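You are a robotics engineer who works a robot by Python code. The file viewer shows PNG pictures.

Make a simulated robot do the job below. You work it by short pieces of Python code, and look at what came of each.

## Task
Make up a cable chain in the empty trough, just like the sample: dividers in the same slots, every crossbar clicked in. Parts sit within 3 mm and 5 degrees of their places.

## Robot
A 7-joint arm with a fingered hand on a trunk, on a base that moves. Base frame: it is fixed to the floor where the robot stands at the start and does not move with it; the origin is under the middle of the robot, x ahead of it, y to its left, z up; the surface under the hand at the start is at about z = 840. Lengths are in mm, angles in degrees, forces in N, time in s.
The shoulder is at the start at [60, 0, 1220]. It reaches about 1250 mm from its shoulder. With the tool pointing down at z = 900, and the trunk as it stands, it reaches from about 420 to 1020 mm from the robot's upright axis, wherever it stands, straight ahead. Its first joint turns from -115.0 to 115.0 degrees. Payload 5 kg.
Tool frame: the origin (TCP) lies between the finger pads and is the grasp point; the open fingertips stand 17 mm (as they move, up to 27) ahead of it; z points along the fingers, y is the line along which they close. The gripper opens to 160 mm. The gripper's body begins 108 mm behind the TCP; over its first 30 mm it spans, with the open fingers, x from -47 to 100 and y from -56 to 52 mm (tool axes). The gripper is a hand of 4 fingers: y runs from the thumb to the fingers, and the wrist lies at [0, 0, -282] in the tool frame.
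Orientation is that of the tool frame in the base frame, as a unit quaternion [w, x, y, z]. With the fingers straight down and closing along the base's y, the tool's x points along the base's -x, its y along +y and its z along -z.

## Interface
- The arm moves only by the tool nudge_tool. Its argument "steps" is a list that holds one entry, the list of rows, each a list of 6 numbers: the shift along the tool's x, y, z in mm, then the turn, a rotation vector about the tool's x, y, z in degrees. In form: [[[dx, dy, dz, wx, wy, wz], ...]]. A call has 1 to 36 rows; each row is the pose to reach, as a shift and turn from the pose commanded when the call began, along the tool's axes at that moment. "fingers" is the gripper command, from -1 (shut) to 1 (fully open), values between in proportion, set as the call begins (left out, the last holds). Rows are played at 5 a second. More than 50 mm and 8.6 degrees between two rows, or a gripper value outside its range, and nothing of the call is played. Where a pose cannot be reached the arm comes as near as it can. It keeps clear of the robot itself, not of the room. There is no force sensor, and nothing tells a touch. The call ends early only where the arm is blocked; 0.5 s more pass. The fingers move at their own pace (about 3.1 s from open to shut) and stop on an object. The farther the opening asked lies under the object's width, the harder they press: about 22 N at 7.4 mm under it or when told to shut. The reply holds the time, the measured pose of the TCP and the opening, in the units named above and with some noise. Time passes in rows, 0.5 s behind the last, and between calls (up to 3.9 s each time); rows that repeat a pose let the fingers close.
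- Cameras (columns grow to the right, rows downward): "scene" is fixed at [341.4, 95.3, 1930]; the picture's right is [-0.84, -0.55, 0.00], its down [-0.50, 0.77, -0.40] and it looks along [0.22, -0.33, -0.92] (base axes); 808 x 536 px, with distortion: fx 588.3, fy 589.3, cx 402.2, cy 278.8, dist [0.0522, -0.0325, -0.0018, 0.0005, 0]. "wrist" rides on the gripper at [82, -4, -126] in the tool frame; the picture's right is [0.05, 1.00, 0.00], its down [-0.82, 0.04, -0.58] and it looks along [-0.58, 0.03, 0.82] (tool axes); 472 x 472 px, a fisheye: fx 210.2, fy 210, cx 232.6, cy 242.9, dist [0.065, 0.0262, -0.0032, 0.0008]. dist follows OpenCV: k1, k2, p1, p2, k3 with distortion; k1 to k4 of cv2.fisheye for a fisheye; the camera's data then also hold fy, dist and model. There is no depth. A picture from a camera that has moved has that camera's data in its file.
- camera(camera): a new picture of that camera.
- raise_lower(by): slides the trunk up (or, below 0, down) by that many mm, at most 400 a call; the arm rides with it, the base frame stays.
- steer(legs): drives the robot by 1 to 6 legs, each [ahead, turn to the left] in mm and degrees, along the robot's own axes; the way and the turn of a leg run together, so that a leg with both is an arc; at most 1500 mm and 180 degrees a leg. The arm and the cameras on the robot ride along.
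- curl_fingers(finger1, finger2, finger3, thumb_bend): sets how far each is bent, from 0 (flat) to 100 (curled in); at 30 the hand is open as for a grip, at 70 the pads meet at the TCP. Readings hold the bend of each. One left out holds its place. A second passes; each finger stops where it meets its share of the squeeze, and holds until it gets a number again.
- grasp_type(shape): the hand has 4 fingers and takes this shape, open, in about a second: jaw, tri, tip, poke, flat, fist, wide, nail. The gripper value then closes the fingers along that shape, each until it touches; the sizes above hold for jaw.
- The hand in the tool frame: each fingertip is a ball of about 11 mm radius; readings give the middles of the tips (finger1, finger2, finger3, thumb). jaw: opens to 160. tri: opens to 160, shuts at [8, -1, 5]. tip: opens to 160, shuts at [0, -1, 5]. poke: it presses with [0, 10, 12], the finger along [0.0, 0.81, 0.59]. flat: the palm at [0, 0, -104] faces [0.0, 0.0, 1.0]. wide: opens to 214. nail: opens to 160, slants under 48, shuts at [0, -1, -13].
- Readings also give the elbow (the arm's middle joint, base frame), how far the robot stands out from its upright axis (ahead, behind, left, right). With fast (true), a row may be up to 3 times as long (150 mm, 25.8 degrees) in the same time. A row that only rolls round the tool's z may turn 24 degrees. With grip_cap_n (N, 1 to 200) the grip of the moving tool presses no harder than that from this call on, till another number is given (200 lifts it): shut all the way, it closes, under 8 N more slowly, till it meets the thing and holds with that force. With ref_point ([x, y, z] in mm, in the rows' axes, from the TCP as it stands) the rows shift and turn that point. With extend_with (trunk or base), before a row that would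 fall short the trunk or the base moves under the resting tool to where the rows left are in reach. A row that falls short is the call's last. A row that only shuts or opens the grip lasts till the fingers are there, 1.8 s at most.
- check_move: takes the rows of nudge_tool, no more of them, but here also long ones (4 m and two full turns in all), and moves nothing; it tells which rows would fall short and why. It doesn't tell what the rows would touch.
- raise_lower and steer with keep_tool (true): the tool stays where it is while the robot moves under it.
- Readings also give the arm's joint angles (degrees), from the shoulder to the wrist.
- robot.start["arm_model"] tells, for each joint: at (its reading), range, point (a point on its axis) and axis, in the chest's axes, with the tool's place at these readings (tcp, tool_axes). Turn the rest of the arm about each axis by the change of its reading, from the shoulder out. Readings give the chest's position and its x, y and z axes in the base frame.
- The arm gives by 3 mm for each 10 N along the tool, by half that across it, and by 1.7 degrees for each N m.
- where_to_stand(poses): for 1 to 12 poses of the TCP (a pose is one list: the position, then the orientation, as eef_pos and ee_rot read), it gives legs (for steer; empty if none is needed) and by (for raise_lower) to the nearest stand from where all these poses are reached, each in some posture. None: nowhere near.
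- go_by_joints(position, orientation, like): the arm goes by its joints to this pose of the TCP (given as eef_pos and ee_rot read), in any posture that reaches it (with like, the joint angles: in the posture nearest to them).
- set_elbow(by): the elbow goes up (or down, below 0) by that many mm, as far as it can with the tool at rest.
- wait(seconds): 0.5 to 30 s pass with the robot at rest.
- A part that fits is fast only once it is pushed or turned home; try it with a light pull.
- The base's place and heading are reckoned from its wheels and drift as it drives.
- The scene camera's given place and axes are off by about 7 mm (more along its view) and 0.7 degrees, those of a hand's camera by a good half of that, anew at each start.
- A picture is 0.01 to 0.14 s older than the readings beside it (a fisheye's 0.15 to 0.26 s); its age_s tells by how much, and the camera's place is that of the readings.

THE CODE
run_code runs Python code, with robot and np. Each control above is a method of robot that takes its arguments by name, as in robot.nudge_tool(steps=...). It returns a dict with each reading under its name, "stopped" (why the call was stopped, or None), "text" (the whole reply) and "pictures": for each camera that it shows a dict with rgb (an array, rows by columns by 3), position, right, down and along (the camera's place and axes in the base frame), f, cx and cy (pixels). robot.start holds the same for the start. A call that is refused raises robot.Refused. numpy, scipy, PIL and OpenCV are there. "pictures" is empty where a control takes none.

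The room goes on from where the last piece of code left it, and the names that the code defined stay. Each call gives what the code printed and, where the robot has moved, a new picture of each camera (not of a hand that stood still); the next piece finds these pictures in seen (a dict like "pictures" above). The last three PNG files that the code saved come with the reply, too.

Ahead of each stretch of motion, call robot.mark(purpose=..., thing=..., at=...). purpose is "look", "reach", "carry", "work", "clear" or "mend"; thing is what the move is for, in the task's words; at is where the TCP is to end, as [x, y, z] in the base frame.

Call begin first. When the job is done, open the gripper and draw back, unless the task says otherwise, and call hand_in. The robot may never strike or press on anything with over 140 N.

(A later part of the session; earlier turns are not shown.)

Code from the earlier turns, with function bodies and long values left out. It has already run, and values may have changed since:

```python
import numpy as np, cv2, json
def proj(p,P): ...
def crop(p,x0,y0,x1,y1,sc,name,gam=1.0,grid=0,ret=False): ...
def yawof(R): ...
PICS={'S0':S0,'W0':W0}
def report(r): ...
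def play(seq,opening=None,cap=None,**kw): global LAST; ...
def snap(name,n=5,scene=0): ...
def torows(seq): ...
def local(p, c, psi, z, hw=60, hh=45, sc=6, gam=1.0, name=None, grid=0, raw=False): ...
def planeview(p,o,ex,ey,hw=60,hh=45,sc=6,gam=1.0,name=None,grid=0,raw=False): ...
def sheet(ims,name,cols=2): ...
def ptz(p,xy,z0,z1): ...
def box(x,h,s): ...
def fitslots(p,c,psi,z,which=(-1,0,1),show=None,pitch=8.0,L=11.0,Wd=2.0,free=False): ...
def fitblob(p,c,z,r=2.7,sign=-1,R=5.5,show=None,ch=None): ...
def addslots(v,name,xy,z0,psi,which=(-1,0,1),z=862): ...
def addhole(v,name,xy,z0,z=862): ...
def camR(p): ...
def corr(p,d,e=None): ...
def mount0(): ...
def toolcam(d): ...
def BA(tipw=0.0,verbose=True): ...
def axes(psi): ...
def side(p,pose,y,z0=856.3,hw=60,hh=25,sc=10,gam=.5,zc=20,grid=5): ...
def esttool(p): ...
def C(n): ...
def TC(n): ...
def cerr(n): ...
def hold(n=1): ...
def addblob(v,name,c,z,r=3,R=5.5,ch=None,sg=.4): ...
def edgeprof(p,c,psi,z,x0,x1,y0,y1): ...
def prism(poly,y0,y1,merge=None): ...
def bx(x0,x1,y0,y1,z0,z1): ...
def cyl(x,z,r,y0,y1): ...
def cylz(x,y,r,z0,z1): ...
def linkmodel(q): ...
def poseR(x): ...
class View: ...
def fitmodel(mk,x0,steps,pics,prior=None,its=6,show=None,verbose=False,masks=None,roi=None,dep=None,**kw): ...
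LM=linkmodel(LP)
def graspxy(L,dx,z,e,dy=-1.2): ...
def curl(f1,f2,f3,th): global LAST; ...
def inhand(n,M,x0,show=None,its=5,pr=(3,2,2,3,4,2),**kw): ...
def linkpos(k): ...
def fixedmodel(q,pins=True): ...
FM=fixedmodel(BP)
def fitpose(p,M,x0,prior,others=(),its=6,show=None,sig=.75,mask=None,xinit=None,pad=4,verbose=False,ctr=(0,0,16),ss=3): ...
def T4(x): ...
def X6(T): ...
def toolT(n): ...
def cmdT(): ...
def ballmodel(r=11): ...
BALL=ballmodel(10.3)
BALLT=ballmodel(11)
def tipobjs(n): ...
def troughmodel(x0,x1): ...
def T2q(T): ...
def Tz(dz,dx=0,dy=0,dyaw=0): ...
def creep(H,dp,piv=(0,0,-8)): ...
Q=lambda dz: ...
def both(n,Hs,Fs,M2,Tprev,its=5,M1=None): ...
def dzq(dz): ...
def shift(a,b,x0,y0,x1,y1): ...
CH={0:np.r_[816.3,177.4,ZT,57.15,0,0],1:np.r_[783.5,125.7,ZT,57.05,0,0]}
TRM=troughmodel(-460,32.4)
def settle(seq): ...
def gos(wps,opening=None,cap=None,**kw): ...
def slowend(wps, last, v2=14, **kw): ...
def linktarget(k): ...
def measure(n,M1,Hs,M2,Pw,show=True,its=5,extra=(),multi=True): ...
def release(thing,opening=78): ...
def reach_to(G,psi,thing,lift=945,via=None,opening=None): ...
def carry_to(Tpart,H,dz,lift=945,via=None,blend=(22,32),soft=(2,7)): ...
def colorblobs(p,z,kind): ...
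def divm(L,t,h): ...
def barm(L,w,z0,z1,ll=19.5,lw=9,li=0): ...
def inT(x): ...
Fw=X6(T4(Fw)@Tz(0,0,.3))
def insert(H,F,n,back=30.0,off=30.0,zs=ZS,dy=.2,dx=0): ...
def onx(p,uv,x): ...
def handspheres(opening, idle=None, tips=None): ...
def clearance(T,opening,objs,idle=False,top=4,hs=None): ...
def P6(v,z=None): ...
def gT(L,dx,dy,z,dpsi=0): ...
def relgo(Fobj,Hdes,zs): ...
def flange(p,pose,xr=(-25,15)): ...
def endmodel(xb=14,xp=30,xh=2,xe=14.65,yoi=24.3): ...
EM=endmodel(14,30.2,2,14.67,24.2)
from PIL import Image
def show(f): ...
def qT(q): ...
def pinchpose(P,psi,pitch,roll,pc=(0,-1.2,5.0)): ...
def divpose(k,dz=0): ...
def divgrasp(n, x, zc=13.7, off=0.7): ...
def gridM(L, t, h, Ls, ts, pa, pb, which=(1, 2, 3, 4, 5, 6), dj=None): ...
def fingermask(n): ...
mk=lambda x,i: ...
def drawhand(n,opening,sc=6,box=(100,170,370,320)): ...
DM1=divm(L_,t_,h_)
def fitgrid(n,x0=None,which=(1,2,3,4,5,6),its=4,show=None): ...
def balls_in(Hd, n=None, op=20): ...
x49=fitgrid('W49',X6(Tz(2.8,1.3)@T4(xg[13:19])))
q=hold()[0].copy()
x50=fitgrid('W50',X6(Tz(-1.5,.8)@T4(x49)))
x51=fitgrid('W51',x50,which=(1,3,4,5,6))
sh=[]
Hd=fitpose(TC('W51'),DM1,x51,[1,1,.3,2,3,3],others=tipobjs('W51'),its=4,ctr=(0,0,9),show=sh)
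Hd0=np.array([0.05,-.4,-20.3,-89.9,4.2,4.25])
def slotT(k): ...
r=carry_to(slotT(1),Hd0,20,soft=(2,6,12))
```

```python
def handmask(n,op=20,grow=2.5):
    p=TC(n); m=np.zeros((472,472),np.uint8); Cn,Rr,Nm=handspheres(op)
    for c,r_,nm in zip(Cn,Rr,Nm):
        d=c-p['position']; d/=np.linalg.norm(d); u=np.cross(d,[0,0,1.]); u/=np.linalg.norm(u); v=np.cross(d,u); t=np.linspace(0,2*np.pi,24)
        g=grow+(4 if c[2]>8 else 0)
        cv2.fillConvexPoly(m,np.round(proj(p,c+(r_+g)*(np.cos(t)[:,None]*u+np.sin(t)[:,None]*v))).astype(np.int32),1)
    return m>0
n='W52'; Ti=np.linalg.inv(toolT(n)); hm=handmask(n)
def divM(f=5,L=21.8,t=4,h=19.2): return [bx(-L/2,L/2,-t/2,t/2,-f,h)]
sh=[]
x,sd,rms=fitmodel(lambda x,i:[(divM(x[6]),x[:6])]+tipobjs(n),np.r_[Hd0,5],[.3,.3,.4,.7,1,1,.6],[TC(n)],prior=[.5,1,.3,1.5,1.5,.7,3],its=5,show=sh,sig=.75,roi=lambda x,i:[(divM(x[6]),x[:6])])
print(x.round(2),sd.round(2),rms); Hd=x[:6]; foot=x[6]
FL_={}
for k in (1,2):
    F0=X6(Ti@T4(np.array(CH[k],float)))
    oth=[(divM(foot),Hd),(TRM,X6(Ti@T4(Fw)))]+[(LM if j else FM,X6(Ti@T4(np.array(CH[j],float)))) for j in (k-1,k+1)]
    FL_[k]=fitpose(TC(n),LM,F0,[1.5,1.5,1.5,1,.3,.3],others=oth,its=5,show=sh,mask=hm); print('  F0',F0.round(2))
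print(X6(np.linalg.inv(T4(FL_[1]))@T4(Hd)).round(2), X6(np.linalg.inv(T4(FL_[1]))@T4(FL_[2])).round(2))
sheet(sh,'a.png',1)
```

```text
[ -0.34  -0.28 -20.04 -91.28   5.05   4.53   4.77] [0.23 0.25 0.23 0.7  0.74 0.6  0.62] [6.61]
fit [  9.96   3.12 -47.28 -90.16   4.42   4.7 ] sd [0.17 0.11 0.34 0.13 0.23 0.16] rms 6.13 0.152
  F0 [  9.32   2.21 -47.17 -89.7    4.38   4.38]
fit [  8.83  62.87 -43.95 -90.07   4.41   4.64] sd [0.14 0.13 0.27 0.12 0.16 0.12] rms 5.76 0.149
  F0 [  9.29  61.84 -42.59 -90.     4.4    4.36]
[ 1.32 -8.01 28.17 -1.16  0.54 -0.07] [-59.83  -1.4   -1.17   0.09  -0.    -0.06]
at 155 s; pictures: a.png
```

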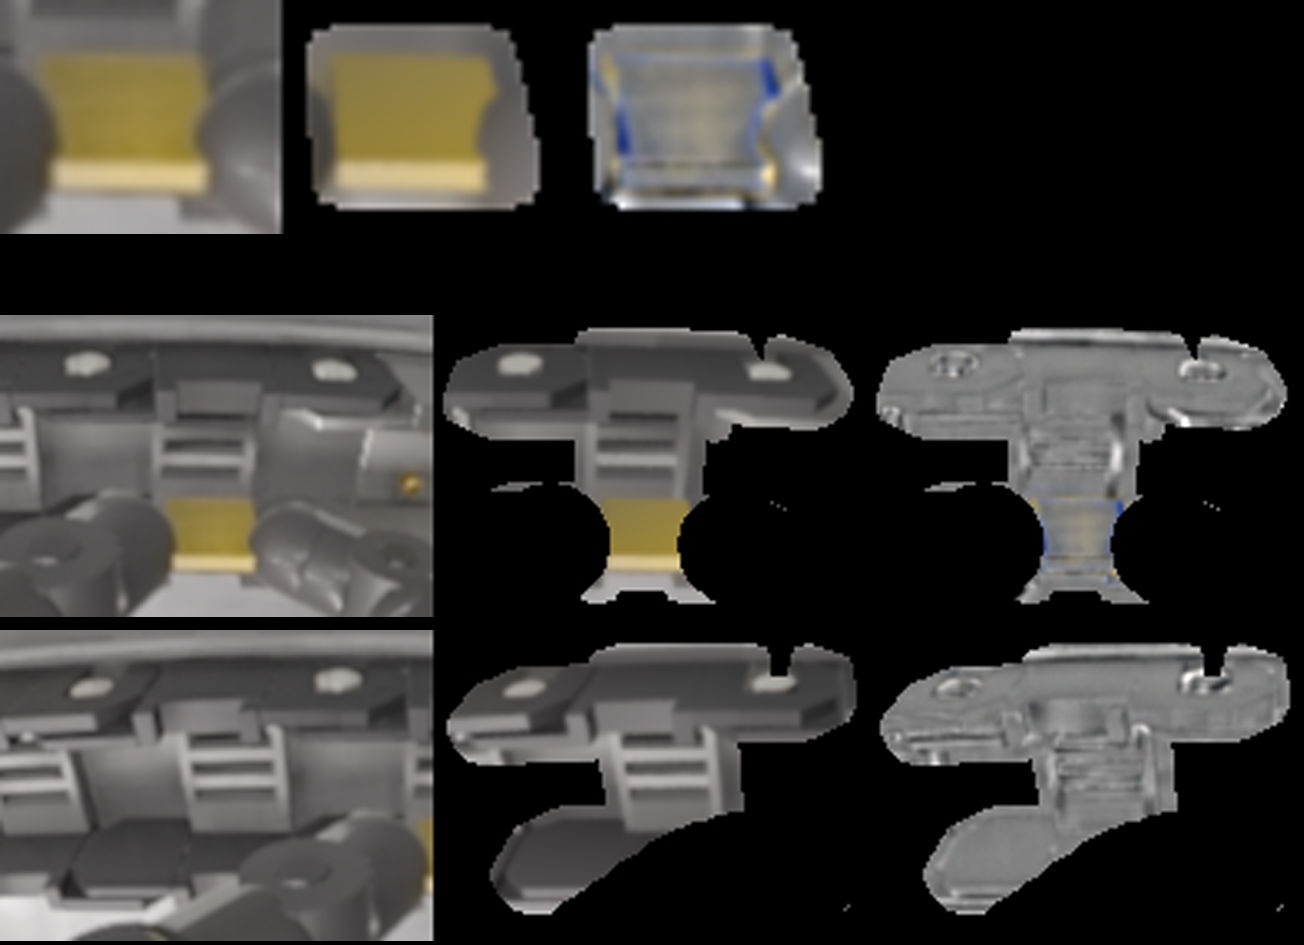

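```python
def fitdiv(n,H0,foot=4.8,show=None,prior=(.4,1,.25,1.5,1.5,.7),its=5,extra=(),freefoot=False):
    tb=tipobjs(n); b0=np.r_[tb[0][1][1:3],tb[1][1][1:3]]
    mk=lambda x,i:[(divM(x[10]),x[:6]),(BALL,np.r_[0,x[6:8],0,0,0]),(BALLT,np.r_[0,x[8:10],0,0,0])]+list(extra)
    x,sd,rms=fitmodel(mk,np.r_[H0,b0,foot],[.3,.3,.4,.7,1,1,.3,.5,.3,.5,.6],[TC(n)],prior=list(prior)+[1,1.5,1,1.5,3 if freefoot else .01],its=its,show=show,sig=.75,roi=lambda x,i:[(divM(x[10]),x[:6])])
    print(n,'divider',x[:6].round(2),sd[:6].round(2),'balls',x[6:10].round(1),'foot',x[10].round(2),rms); return x[:6]
sh=[]
Hd=fitdiv('W52',Hd0,show=sh,freefoot=True)
print('top shift 51->52',shift(PICS['W51'],PICS['W52'],229,233,249,238))
def chainfit(n,ks,others=(),show=None,its=4,hm=None):
    Ti=np.linalg.inv(toolT(n)); out={}; hm=handmask(n) if hm is None else hm
    for k in ks:
        F0=X6(Ti@T4(np.array(CH[k],float)))
        oth=list(others)+[(TRM,X6(Ti@T4(Fw)))]+[({0:FM,7:EM}.get(j,LM),X6(Ti@T4(np.array(CH[j],float)))) for j in (k-1,k+1) if 0<=j<=7]
        out[k]=fitpose(TC(n),{0:FM,7:EM}.get(k,LM),F0,[1.5,1.5,1.5,1,.2,.2],others=oth,its=its,show=show,mask=hm)
        print('   link',k,'rel. to stored',X6(np.linalg.inv(T4(F0))@T4(out[k])).round(2))
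    return out
o=chainfit('W52',(0,1,2,3,4),others=[(divM(4.8),Hd)],show=sh)
sheet(sh[:1]+sh[1:2]+sh[4:5],'a.png',1)
```

```text
W52 divider [ -0.41   0.71 -20.17 -90.74   3.24   4.73] [0.22 0.31 0.21 0.83 1.17 0.58] balls [-18.8  -5.7  19.5  -3.3] foot 4.94 [5.55]
top shift 51->52 [4.4 0.2]
fit [  9.89 -58.47 -52.   -90.03   4.47   4.54] sd [0.27 0.28 0.66 0.2  0.18 0.17] rms 7.38 0.202
   link 0 rel. to stored [-1.    0.23 -0.19 -0.49  0.06  0.18]
fit [  9.89   3.07 -47.36 -90.15   4.39   4.59] sd [0.16 0.1  0.34 0.12 0.17 0.13] rms 6.19 0.153
   link 1 rel. to stored [-0.84  0.54 -0.29 -0.45 -0.02  0.25]
fit [  8.78  62.89 -44.01 -90.04   4.38   4.56] sd [0.14 0.13 0.27 0.12 0.14 0.11] rms 5.78 0.15
   link 2 rel. to stored [-0.94 -0.62 -1.46 -0.03 -0.02  0.2 ]
fit [  9.4  122.23 -38.86 -89.93   4.35   4.54] sd [0.11 0.16 0.19 0.08 0.12 0.08] rms 6.22 0.169
   link 3 rel. to stored [-0.29 -0.37 -0.93 -0.02 -0.05  0.17]
fit [  9.32 182.09 -34.93 -89.88   4.31   4.45] sd [0.12 0.25 0.2  0.1  0.14 0.1 ] rms 7.11 0.202
   link 4 rel. to stored [-0.76 -0.41 -1.59 -0.07 -0.08  0.09]
at 155 s; pictures: a.png
```

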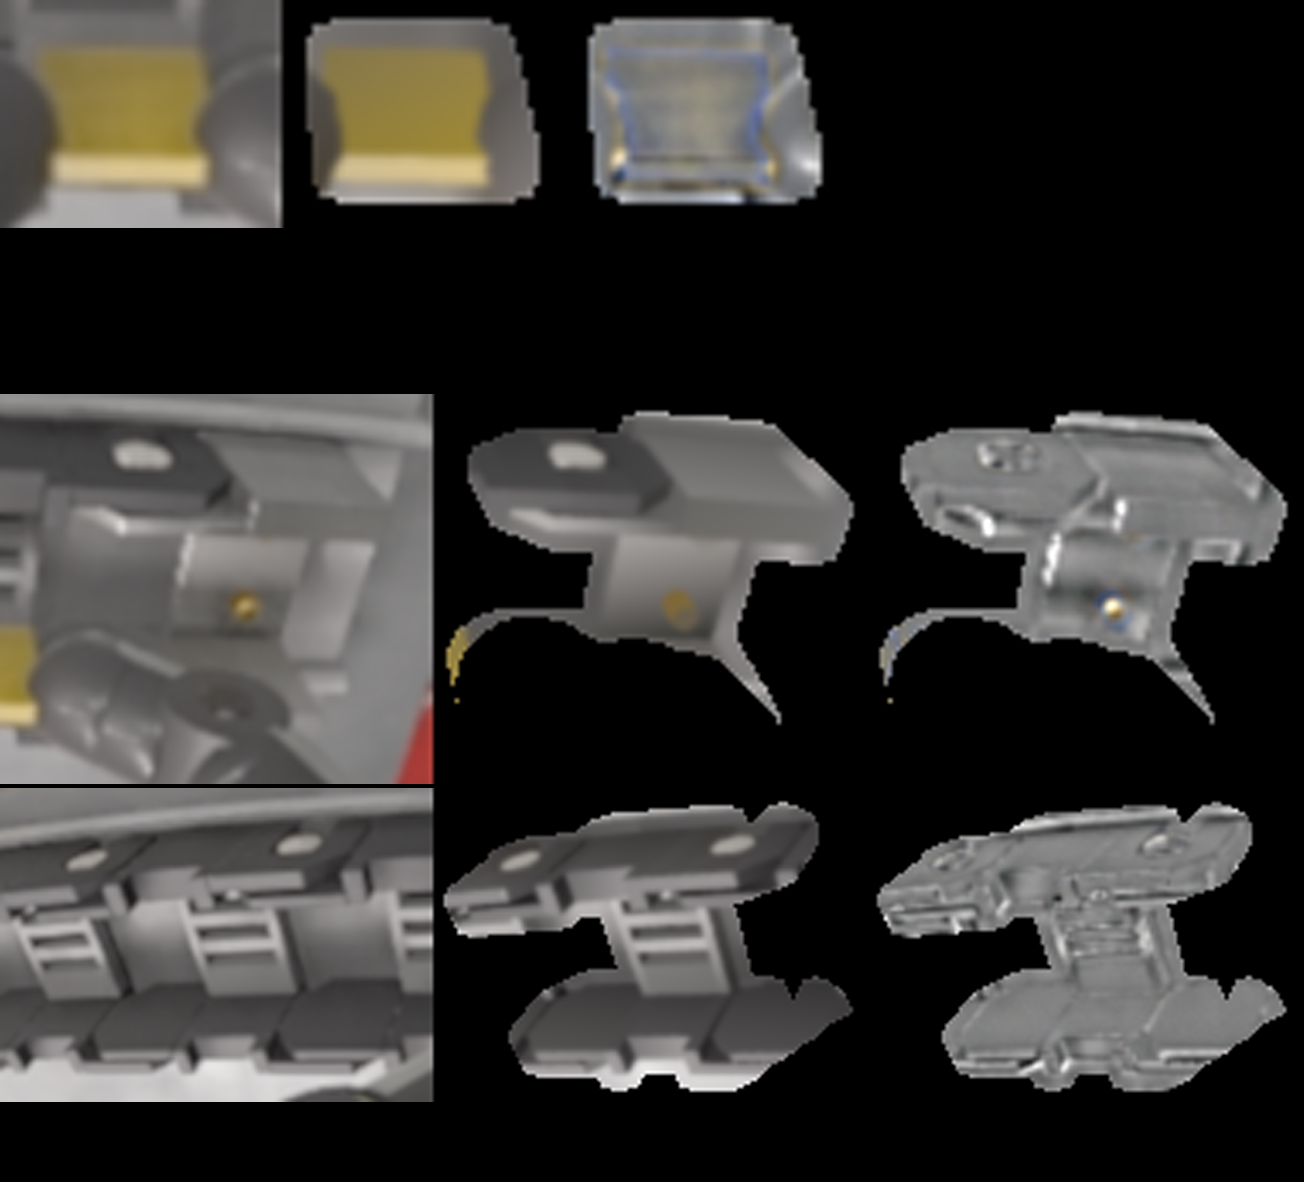

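```python
def divrows(Hd,Fl,zs,ox=0,oy=0):
    Tc=cmdT(); B_=lambda z,a,b: T2q(Tc@T4(Fl)@Tz(7+z,a,-8+b)@np.linalg.inv(T4(Hd)))
    ox=np.broadcast_to(ox,len(zs)); oy=np.broadcast_to(oy,len(zs))
    return [B_(z,a,b) for z,a,b in zip(zs,ox,oy)]
def relD(Hd,Fl): 
    D=np.linalg.inv(T4(Fl)@Tz(7,0,-8))@T4(Hd); print('divider rel. to its seat',X6(D).round(2),'foot centre',(D@[0,0,-5,1])[:3].round(2)); return D
Hd=np.array([-.35,.6,-20.2,-90.75,3.9,4.55]); Fl=np.array([9.6,3.07,-47.85,-90.1,4.39,4.55])
relD(Hd,Fl)
r=play(divrows(Hd,Fl,(19,15,11,8,7.1,7)))
snap('W53',10); cerr('W53')
sh=[]
o=chainfit('W53',(1,2,3),others=[(divM(4.9),Hd)],show=sh)
Hd2=fitdiv('W53',Hd,foot=4.9,show=sh,extra=[(LM,o[1])])
relD(Hd2,o[1])
sheet([crop(C('W53'),185,190,295,250,12,None,gam=.55,ret=True),sh[0],sh[-1]],'a.png',1)
```

```text
divider rel. to its seat [ 0.36  0.29 21.46 -0.61 -0.54  0.05] foot centre [ 0.41  0.29 16.46]
t 156.3 pos [786.6, 120.1, 883.8] cmd [786.3 118.7 884.2] psi 147.6 err [ 0.3  1.4 -0.4] roterr [-0.03 -0.26  0.23] open 135.2 stopped None
   tips [[29.7, 125.7, -15.6], [0.7, 18.6, 5.3], [-29.4, 116.2, -7.4], [-0.1, -20.6, 3.4]] J [-5.4, 49.1, 5.7, 95.6, -9.2, 29.9, -40.9] chestz 1220.4
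W53 est-cmd [0.48 1.67 0.63] cam [0.7 2.  1.7] read [ 0.3  1.4 -0.4] rot(world) [-0.12 -0.28 -0.2 ]
fit [  9.02   0.5  -33.25 -90.62   3.75   4.76] sd [0.16 0.1  0.24 0.11 0.17 0.14] rms 6.0 0.15
   link 1 rel. to stored [-0.37  0.06  0.11 -0.27 -0.02  0.22]
fit [  9.16  60.34 -29.49 -90.71   3.88   4.8 ] sd [0.14 0.13 0.27 0.11 0.13 0.1 ] rms 6.55 0.183
   link 2 rel. to stored [-0.52 -0.45 -0.03 -0.07  0.11  0.27]
fit [ 10.04 120.17 -25.77 -90.54   3.84   4.76] sd [0.1  0.15 0.17 0.08 0.12 0.08] rms 6.66 0.172
   link 3 rel. to stored [-0.27 -0.67 -0.26  0.    0.08  0.21]
W53 divider [ -0.55   0.14 -19.94 -91.26   5.29   4.23] [0.21 0.28 0.21 0.69 0.82 0.56] balls [-18.8  -6.1  19.7  -3.4] foot 4.9 [4.82]
divider rel. to its seat [-0.4  -0.43  7.07 -0.77  1.49 -0.48] foot centre [-0.53 -0.47  2.07]
at 156 s; pictures: scene, wrist
```

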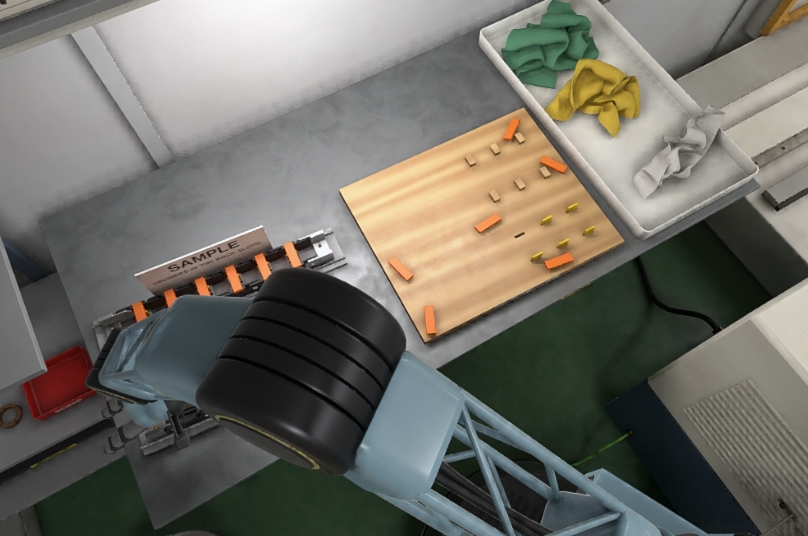

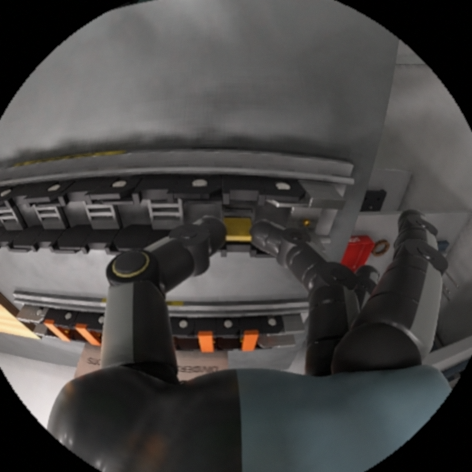

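```python
a=crop(C('W53'),200,195,280,250,16,None,gam=.5,ret=True); b=a.copy(); p=TC('W53')
def poly(img,P,col,x0=200,y0=195,sc=16,closed=True,p=None):
    cv2.polylines(img,[np.round((proj(p,P)-[x0,y0]+.5)*sc).astype(np.int32)],closed,col,1)
T=T4(o[1])
for k in (-8,0,8): poly(b,(np.array([[-11.1,k-2.15,7,1],[11.1,k-2.15,7,1],[11.1,k+2.15,7,1],[-11.1,k+2.15,7,1]])@T.T)[:,:3],(255,0,0),p=p)
poly(b,(np.array([[-11,2,-4.9,1],[11,2,-4.9,1],[11,2,19.2,1],[-11,2,19.2,1]])@T4(Hd2).T)[:,:3],(0,255,255),p=p)
Image.fromarray(a).save('a.png'); Image.fromarray(b).save('b.png')
```

```text
at 156 s; pictures: a.png, b.png
```

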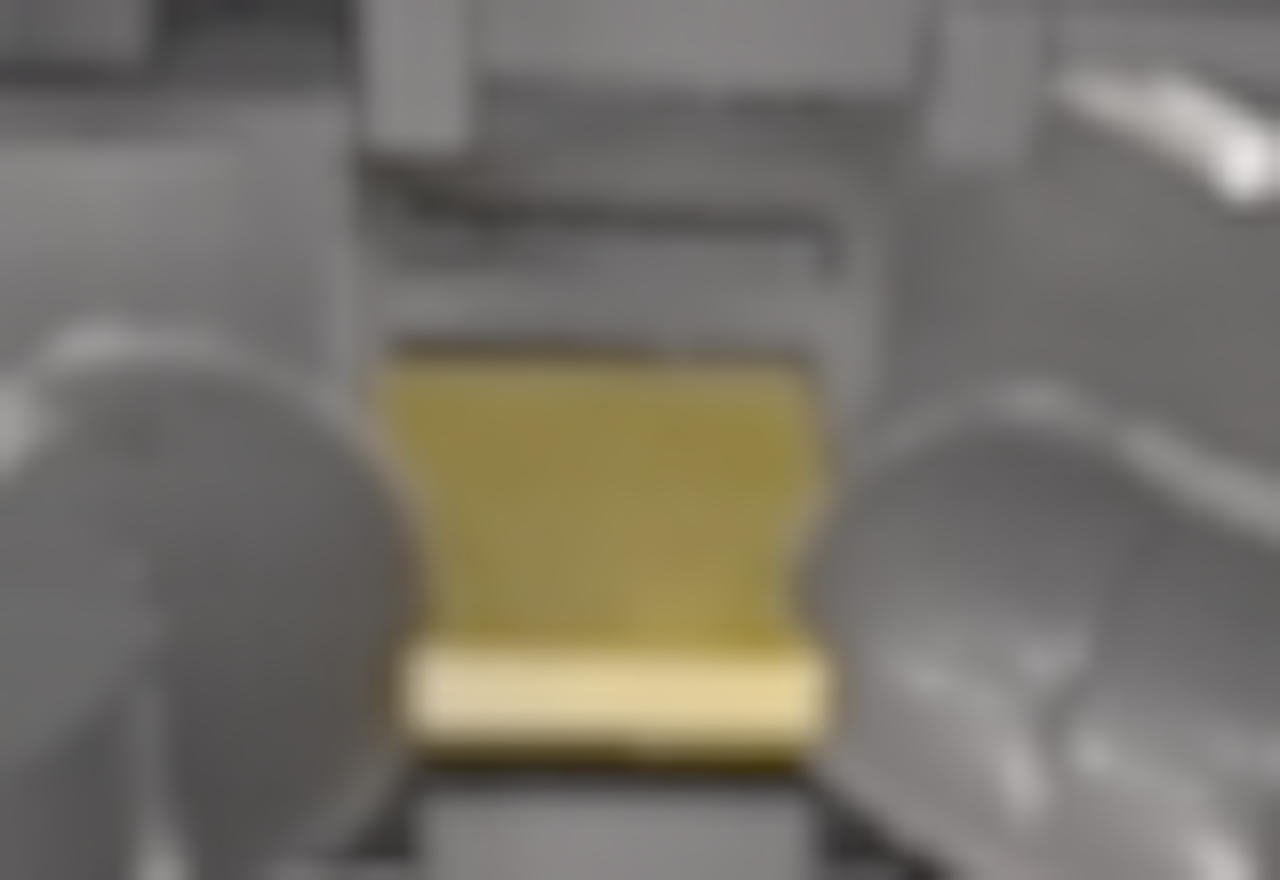

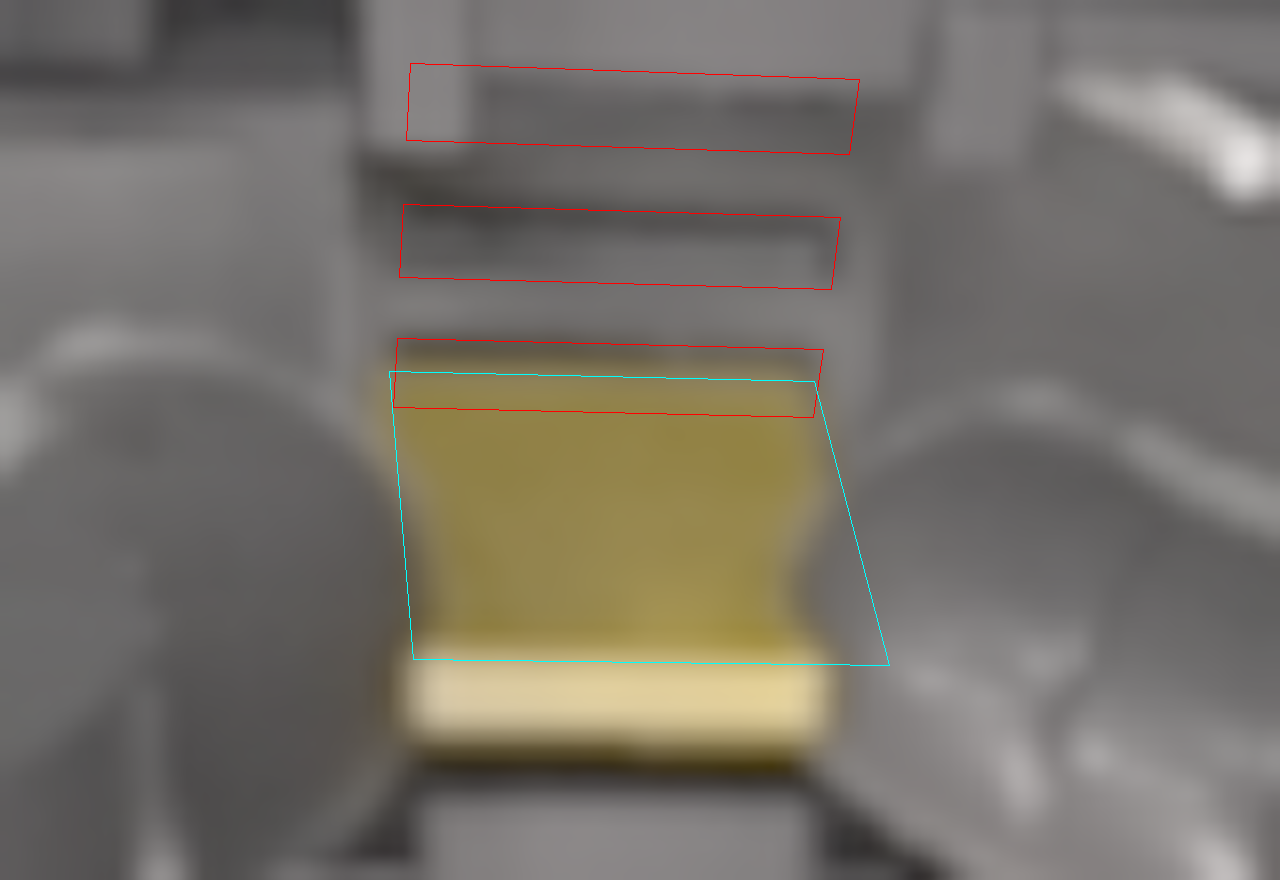

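```python
Hd=np.array([-.45,.3,-20.05,-91.1,4.4,4.4]); Fl=np.array([8.95,.5,-33.4,-90.62,3.8,4.76])
relD(Hd,Fl)
r=play(divrows(Hd,Fl,(6.6,6,4.5,2.6,2.5)))
snap('W54',10); cerr('W54')
sh=[]
o=chainfit('W54',(1,2),others=[(divM(4.9),Hd)],show=sh)
Hd2=fitdiv('W54',Hd,foot=4.9,show=sh,extra=[(LM,o[1])])
relD(Hd2,o[1])
crop(C('W54'),200,195,280,250,16,'a.png',gam=.5)
```

```text
divider rel. to its seat [-0.58 -0.26  7.07 -0.53  0.56 -0.33] foot centre [-0.63 -0.29  2.07]
t 157.5 pos [786.2, 121.5, 881.4] cmd [786.4 119.1 879.6] psi 148.0 err [-0.2  2.4  1.8] roterr [-0.19 -0.25 -0.11] open 134.6 stopped None
   tips [[29.7, 125.7, -15.6], [0.7, 18.6, 5.3], [-29.4, 116.2, -7.4], [-0.1, -20.6, 3.4]] J [-4.3, 49.4, 6.8, 95.6, -9.0, 29.5, -42.2] chestz 1220.5
W54 est-cmd [-0.09  2.45  1.8 ] cam [-0.   2.5  1.8] read [-0.2  2.4  1.8] rot(world) [ 0.04 -0.31  0.11]
fit [  8.29   1.21 -31.07 -91.26   4.52   4.36] sd [0.15 0.11 0.22 0.11 0.17 0.14] rms 7.09 0.17
   link 1 rel. to stored [-0.2   0.8  -1.06 -0.13 -0.02  0.25]
fit [  9.35  60.93 -26.26 -91.52   4.84   4.39] sd [0.14 0.14 0.27 0.1  0.13 0.11] rms 7.38 0.201
   link 2 rel. to stored [-0.32  0.42 -0.97 -0.11  0.29  0.3 ]
W54 divider [ -0.85  -0.16 -19.81 -91.8    4.88   4.19] [0.21 0.28 0.2  0.64 0.92 0.56] balls [-19.   -6.1  19.5  -3.1] foot 4.9 [5.09]
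divider rel. to its seat [ 0.68 -0.22  5.   -0.56  0.33 -0.13] foot centre [ 0.65 -0.23  0.  ]
at 157 s; pictures: scene, wrist, a.png
```

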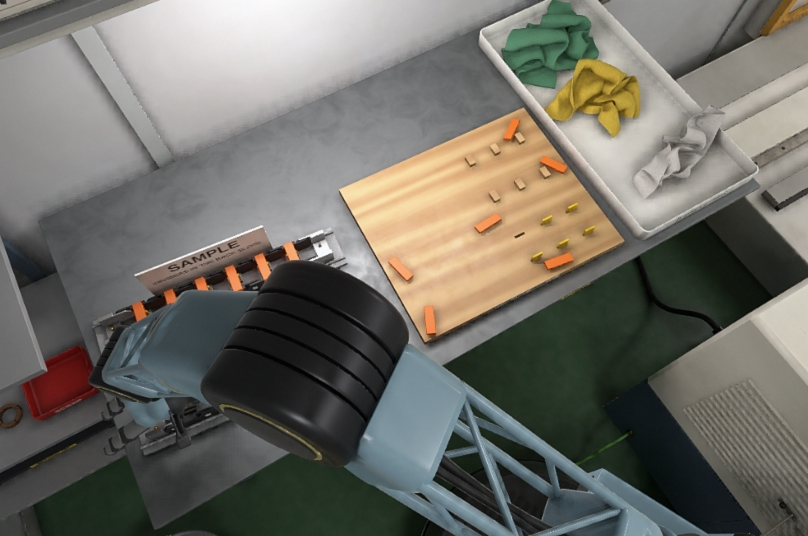

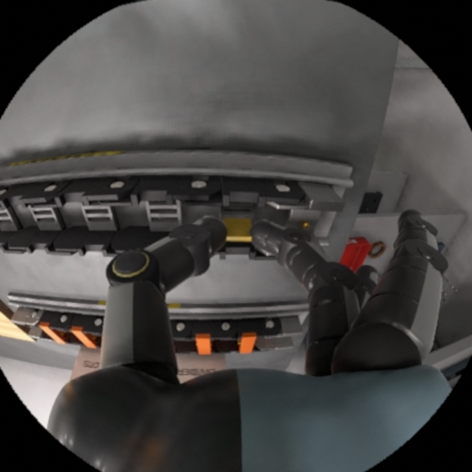

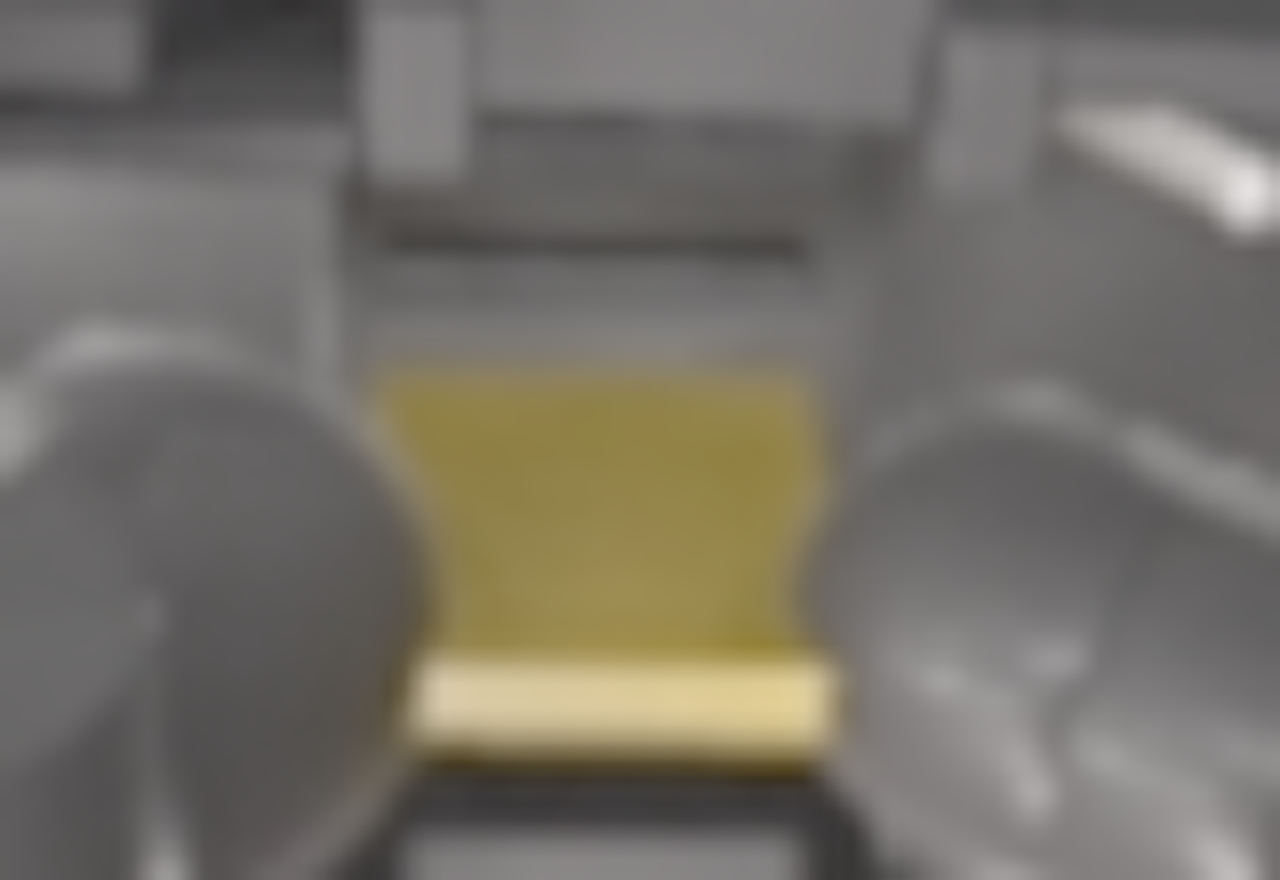

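```python
EX=np.array([np.cos(np.radians(56.9)),np.sin(np.radians(56.9)),0]); EY=np.array([-EX[1],EX[0],0])
def offs(L):
    q0=hold()[0]; out=[]
    for v in L:
        q=q0.copy(); q[:3]+=v[0]*EX+v[1]*EY+[0,0,v[2]]
        if len(v)>3: q[3]+=v[3]
        out.append(q)
    return out
r=play(offs([(-.2,0,1.1,.3),(-.5,.05,1.1,.4),(-.8,.1,.8,.4),(-1.1,.1,.3,.4),(-1.1,.1,-.2,.4),(-1.1,.1,-.25,.4)]))
def lookdiv(n,k,Hd,ks=None):
    snap(n,10); cerr(n)
    o=chainfit(n,ks or (k,k+1),others=[(divM(4.9),Hd)])
    H2=fitdiv(n,Hd,foot=4.9,extra=[(LM,o[k])]); relD(H2,o[k])
    crop(C(n),200,195,280,250,16,'a.png',gam=.5)
    return H2,o
Hd2,o=lookdiv('W55',1,Hd2)
```

```text
t 158.7 pos [786.0, 121.0, 881.3] cmd [785.7 118.3 879.4] psi 148.4 err [0.3 2.7 1.9] roterr [-0.3  -0.36  0.29] open 134.5 stopped None
   tips [[29.7, 125.7, -15.6], [0.7, 18.6, 5.3], [-29.4, 116.2, -7.4], [-0.1, -20.6, 3.4]] J [-4.2, 49.4, 6.9, 95.7, -9.0, 29.3, -42.3] chestz 1220.4
W55 est-cmd [0.95 2.66 2.84] cam [1.6 2.6 3.8] read [0.3 2.7 1.9] rot(world) [ 0.11 -0.39 -0.3 ]
fit [  8.7    1.07 -30.73 -91.3    4.58   4.3 ] sd [0.17 0.11 0.24 0.12 0.18 0.14] rms 5.69 0.136
   link 1 rel. to stored [-0.4   0.57  0.05 -0.19 -0.05  0.17]
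fit [  9.7   60.73 -25.96 -91.55   4.82   4.39] sd [0.14 0.13 0.26 0.11 0.13 0.1 ] rms 5.92 0.149
   link 2 rel. to stored [-0.46  0.13  0.   -0.15  0.17  0.27]
W55 divider [ -1.17  -0.27 -19.6  -91.23   5.72   3.91] [0.21 0.23 0.21 0.67 0.79 0.56] balls [-19.1  -6.1  19.5  -3.2] foot 4.9 [5.32]
divider rel. to its seat [ 0.67 -0.97  4.93 -0.01  1.14 -0.4 ] foot centre [ 0.57 -1.   -0.07]
at 159 s; pictures: scene, wrist, a.png
```

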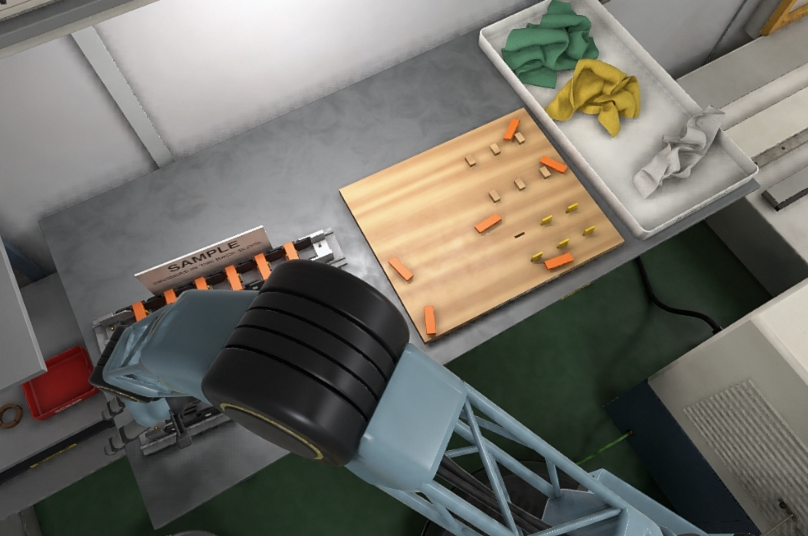

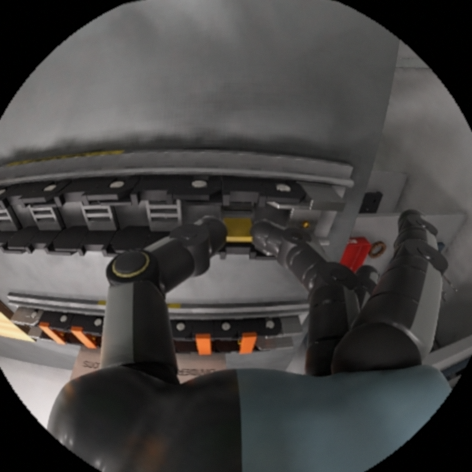

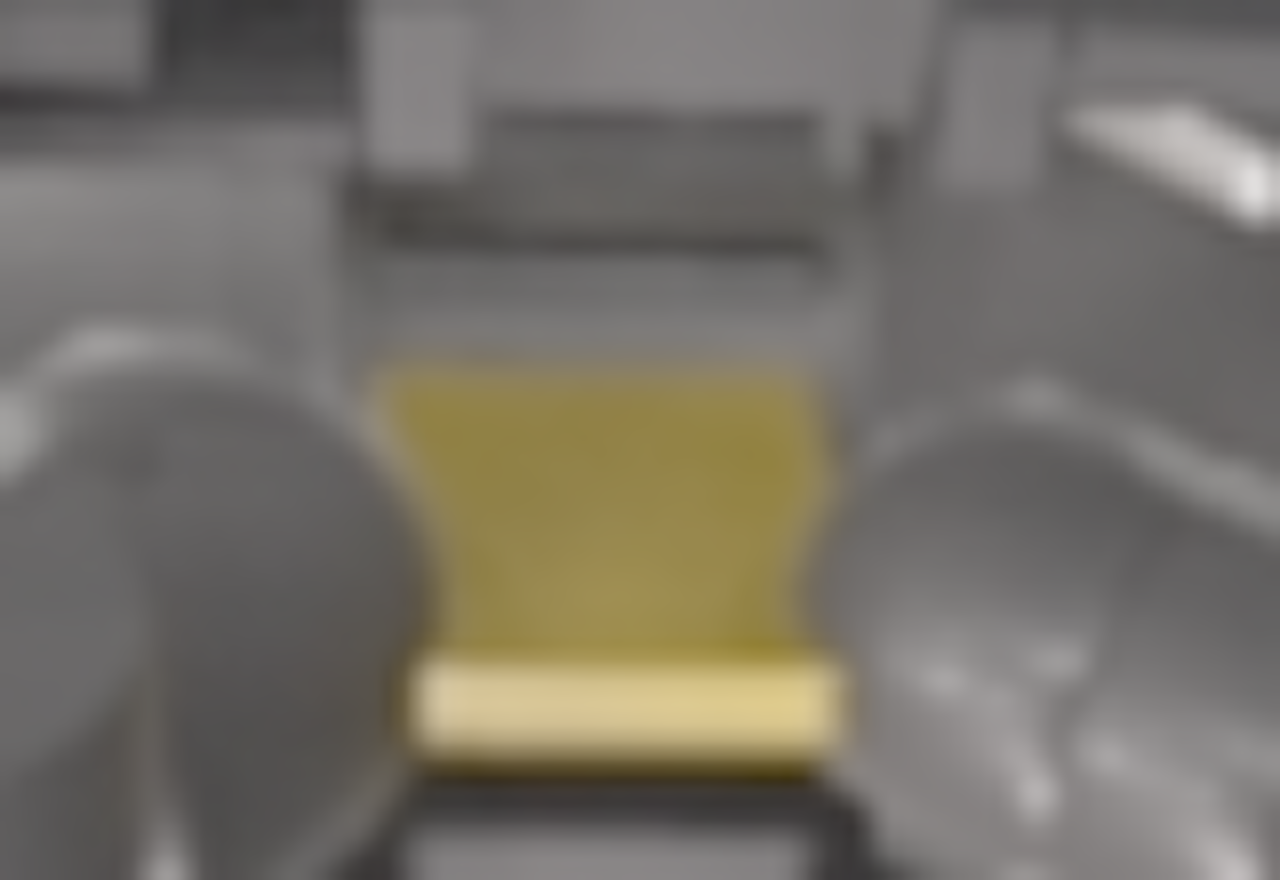

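```python
r=play(offs([(.1,.25,1.2),(.15,.45,2.2),(.15,.45,2.8),(.15,.45,2.82)]))
Hd2,o=lookdiv('W56',1,Hd2)
```

```text
t 159.7 pos [786.8, 119.7, 882.3] cmd [785.4 118.6 882.2] psi 148.4 err [1.4 1.1 0.1] roterr [-0.24 -0.14  0.3 ] open 134.6 stopped None
   tips [[29.7, 125.7, -15.6], [0.7, 18.6, 5.3], [-29.4, 116.2, -7.4], [-0.1, -20.6, 3.4]] J [-4.2, 49.2, 6.9, 95.8, -9.0, 29.4, -42.3] chestz 1220.3
W56 est-cmd [1.83 1.7  0.46] cam [2.2 2.3 0.8] read [1.4 1.1 0.1] rot(world) [ 0.14 -0.31 -0.25]
fit [  7.78   0.99 -31.06 -91.37   4.55   4.2 ] sd [0.16 0.11 0.24 0.11 0.17 0.14] rms 6.55 0.151
   link 1 rel. to stored [-0.46 -1.13  0.24 -0.2  -0.07  0.16]
fit [  9.72  60.82 -26.69 -92.53   4.54   4.43] sd [0.15 0.15 0.29 0.12 0.14 0.1 ] rms 9.83 0.311
   link 2 rel. to stored [-0.68 -0.72 -0.26 -1.06 -0.16  0.48]
W56 divider [ -1.19  -0.39 -19.44 -91.23   5.39   2.81] [0.2  0.24 0.21 0.59 0.83 0.55] balls [-19.   -6.   19.6  -3.6] foot 4.9 [5.24]
divider rel. to its seat [ 0.66 -0.06  5.33  0.07  0.84 -1.41] foot centre [ 0.59 -0.18  0.33]
at 160 s; pictures: scene, wrist, a.png
```

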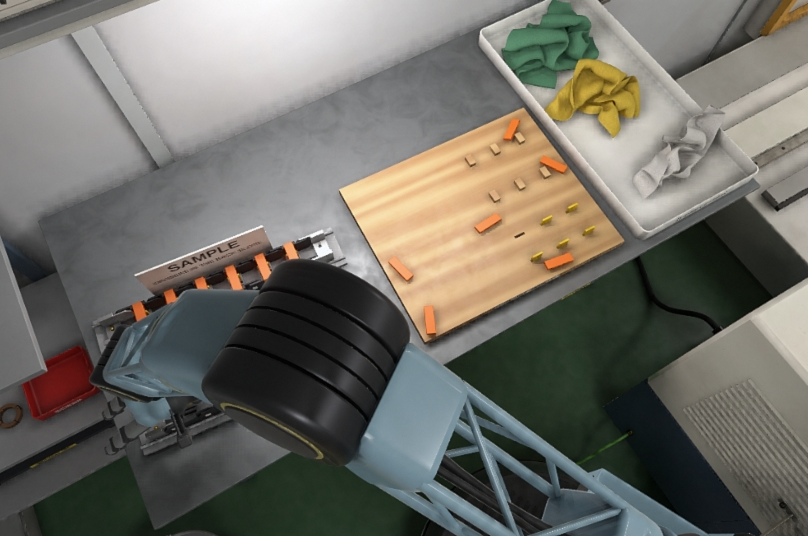

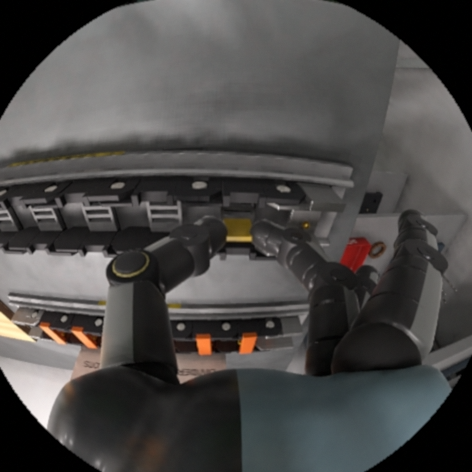

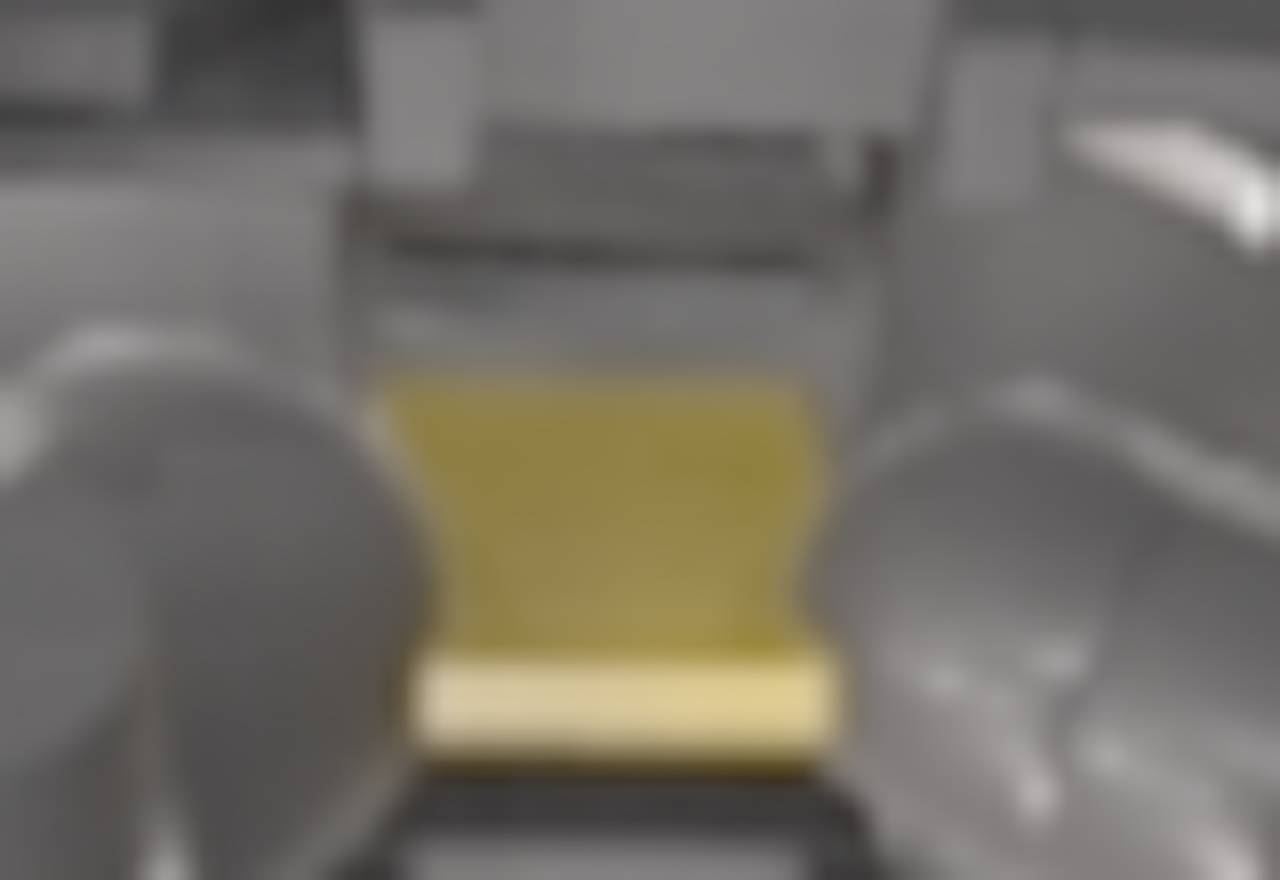

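```python
regs={'trough':(150,150,350,172),'sample':(170,320,290,360),'L1 front':(218,176,300,203),'L2 front':(150,176,215,200),'L2 floor':(148,203,185,224),'L3':(85,180,135,228),'bracket':(298,182,340,210),'div top':(222,232,256,246)}
for a_,b_ in (('W53','W54'),('W54','W55'),('W55','W56')):
    print(a_,b_,{k:shift(PICS[a_],PICS[b_],*v).tolist() for k,v in regs.items()})
sheet([crop(C(n),130,165,350,262,6,None,gam=.5,ret=True) for n in ('W55','W56')],'a.png',1)
```

```text
W53 W54 {'trough': [-9.760000228881836, 0.8999999761581421], 'sample': [-2.4000000953674316, 2.450000047683716], 'L1 front': [-0.10000000149011612, 1.8700000047683716], 'L2 front': [-0.8199999928474426, 1.3200000524520874], 'L2 floor': [-1.590000033378601, 1.4700000286102295], 'L3': [-2.5399999618530273, 1.0800000429153442], 'bracket': [-0.15000000596046448, 2.619999885559082], 'div top': [0.25, 0.49000000953674316]}
W54 W55 {'trough': [5.099999904632568, -0.10000000149011612], 'sample': [0.1899999976158142, 0.07000000029802322], 'L1 front': [0.4000000059604645, -0.3799999952316284], 'L2 front': [0.3199999928474426, -0.38999998569488525], 'L2 floor': [0.09000000357627869, -0.23000000417232513], 'L3': [-0.20999999344348907, -0.23999999463558197], 'bracket': [0.6499999761581421, -0.25999999046325684], 'div top': [0.2199999988079071, 0.30000001192092896]}
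W55 W56 {'trough': [-1.6399999856948853, 0.949999988079071], 'sample': [0.1599999964237213, 0.20999999344348907], 'L1 front': [0.09000000357627869, 1.0099999904632568], 'L2 front': [0.18000000715255737, 1.4199999570846558], 'L2 floor': [0.44999998807907104, 0.8500000238418579], 'L3': [0.8100000023841858, 0.9200000166893005], 'bracket': [-0.20999999344348907, 1.590000033378601], 'div top': [0.019999999552965164, -0.23000000417232513]}
at 160 s; pictures: a.png
```

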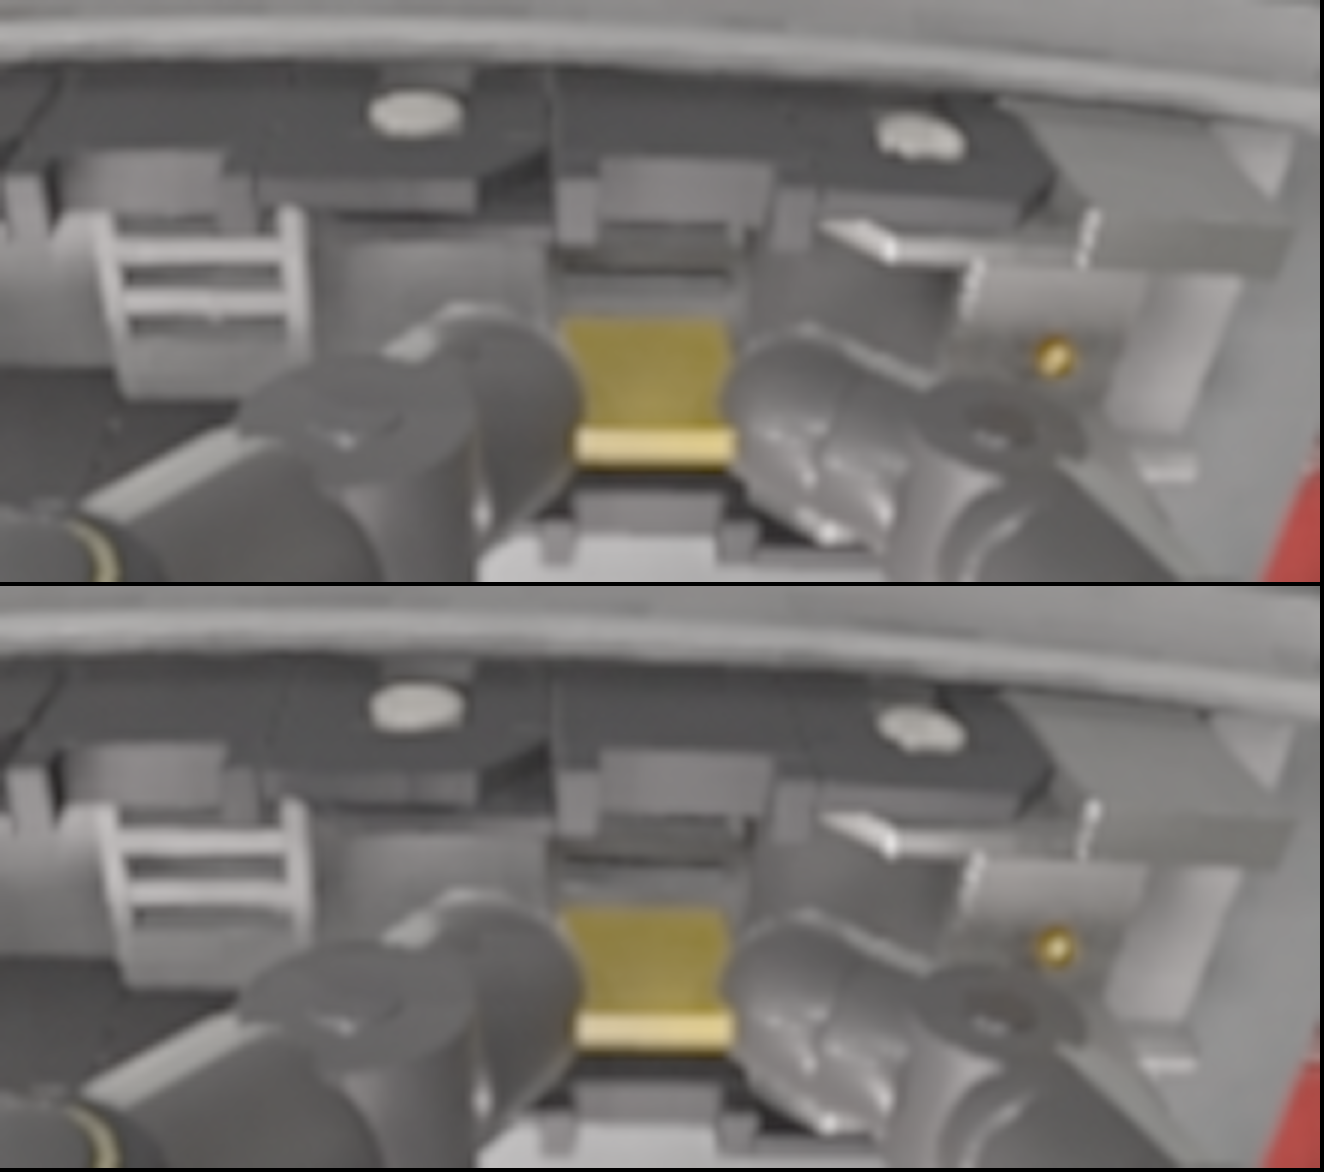

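```python
r=play(offs([(-.55,0,.2),(-.6,0,.2)]))
Hd2,o=lookdiv('W57',1,Hd2,ks=(1,))
for a_,b_ in (('W56','W57'),):
    print(a_,b_,{k:[round(float(s_),2) for s_ in shift(PICS[a_],PICS[b_],*v)] for k,v in regs.items()})
```

```text
t 160.2 pos [786.7, 119.7, 882.3] cmd [785.  118.1 882.4] psi 148.4 err [ 1.7  1.6 -0.1] roterr [-0.24 -0.14  0.3 ] open 134.6 stopped None
   tips [[29.7, 125.7, -15.6], [0.7, 18.6, 5.3], [-29.4, 116.2, -7.4], [-0.1, -20.6, 3.4]] J [-4.2, 49.2, 6.9, 95.8, -9.0, 29.4, -42.3] chestz 1220.3
W57 est-cmd [2.1  2.25 0.26] cam [2.6 2.9 0.6] read [ 1.7  1.6 -0.1] rot(world) [ 0.14 -0.3  -0.25]
fit [  8.22   0.29 -31.11 -91.34   4.62   4.36] sd [0.17 0.1  0.24 0.11 0.17 0.14] rms 6.15 0.144
   link 1 rel. to stored [ 0.24 -0.61  0.21 -0.18  0.    0.31]
W57 divider [ -1.18  -0.33 -19.18 -91.72   5.57   2.17] [0.21 0.24 0.2  0.6  0.83 0.57] balls [-19.1  -5.7  19.3  -3.1] foot 4.9 [5.]
divider rel. to its seat [-0.13 -0.44  5.63 -0.45  0.92 -2.16] foot centre [-0.21 -0.63  0.63]
W56 W57 {'trough': [5.27, -0.11], 'sample': [0.57, -0.1], 'L1 front': [1.0, -0.43], 'L2 front': [1.24, -0.48], 'L2 floor': [0.85, -0.39], 'L3': [0.76, -0.41], 'bracket': [0.97, -0.48], 'div top': [-0.02, -0.01]}
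at 160 s; pictures: scene, wrist, a.png
```

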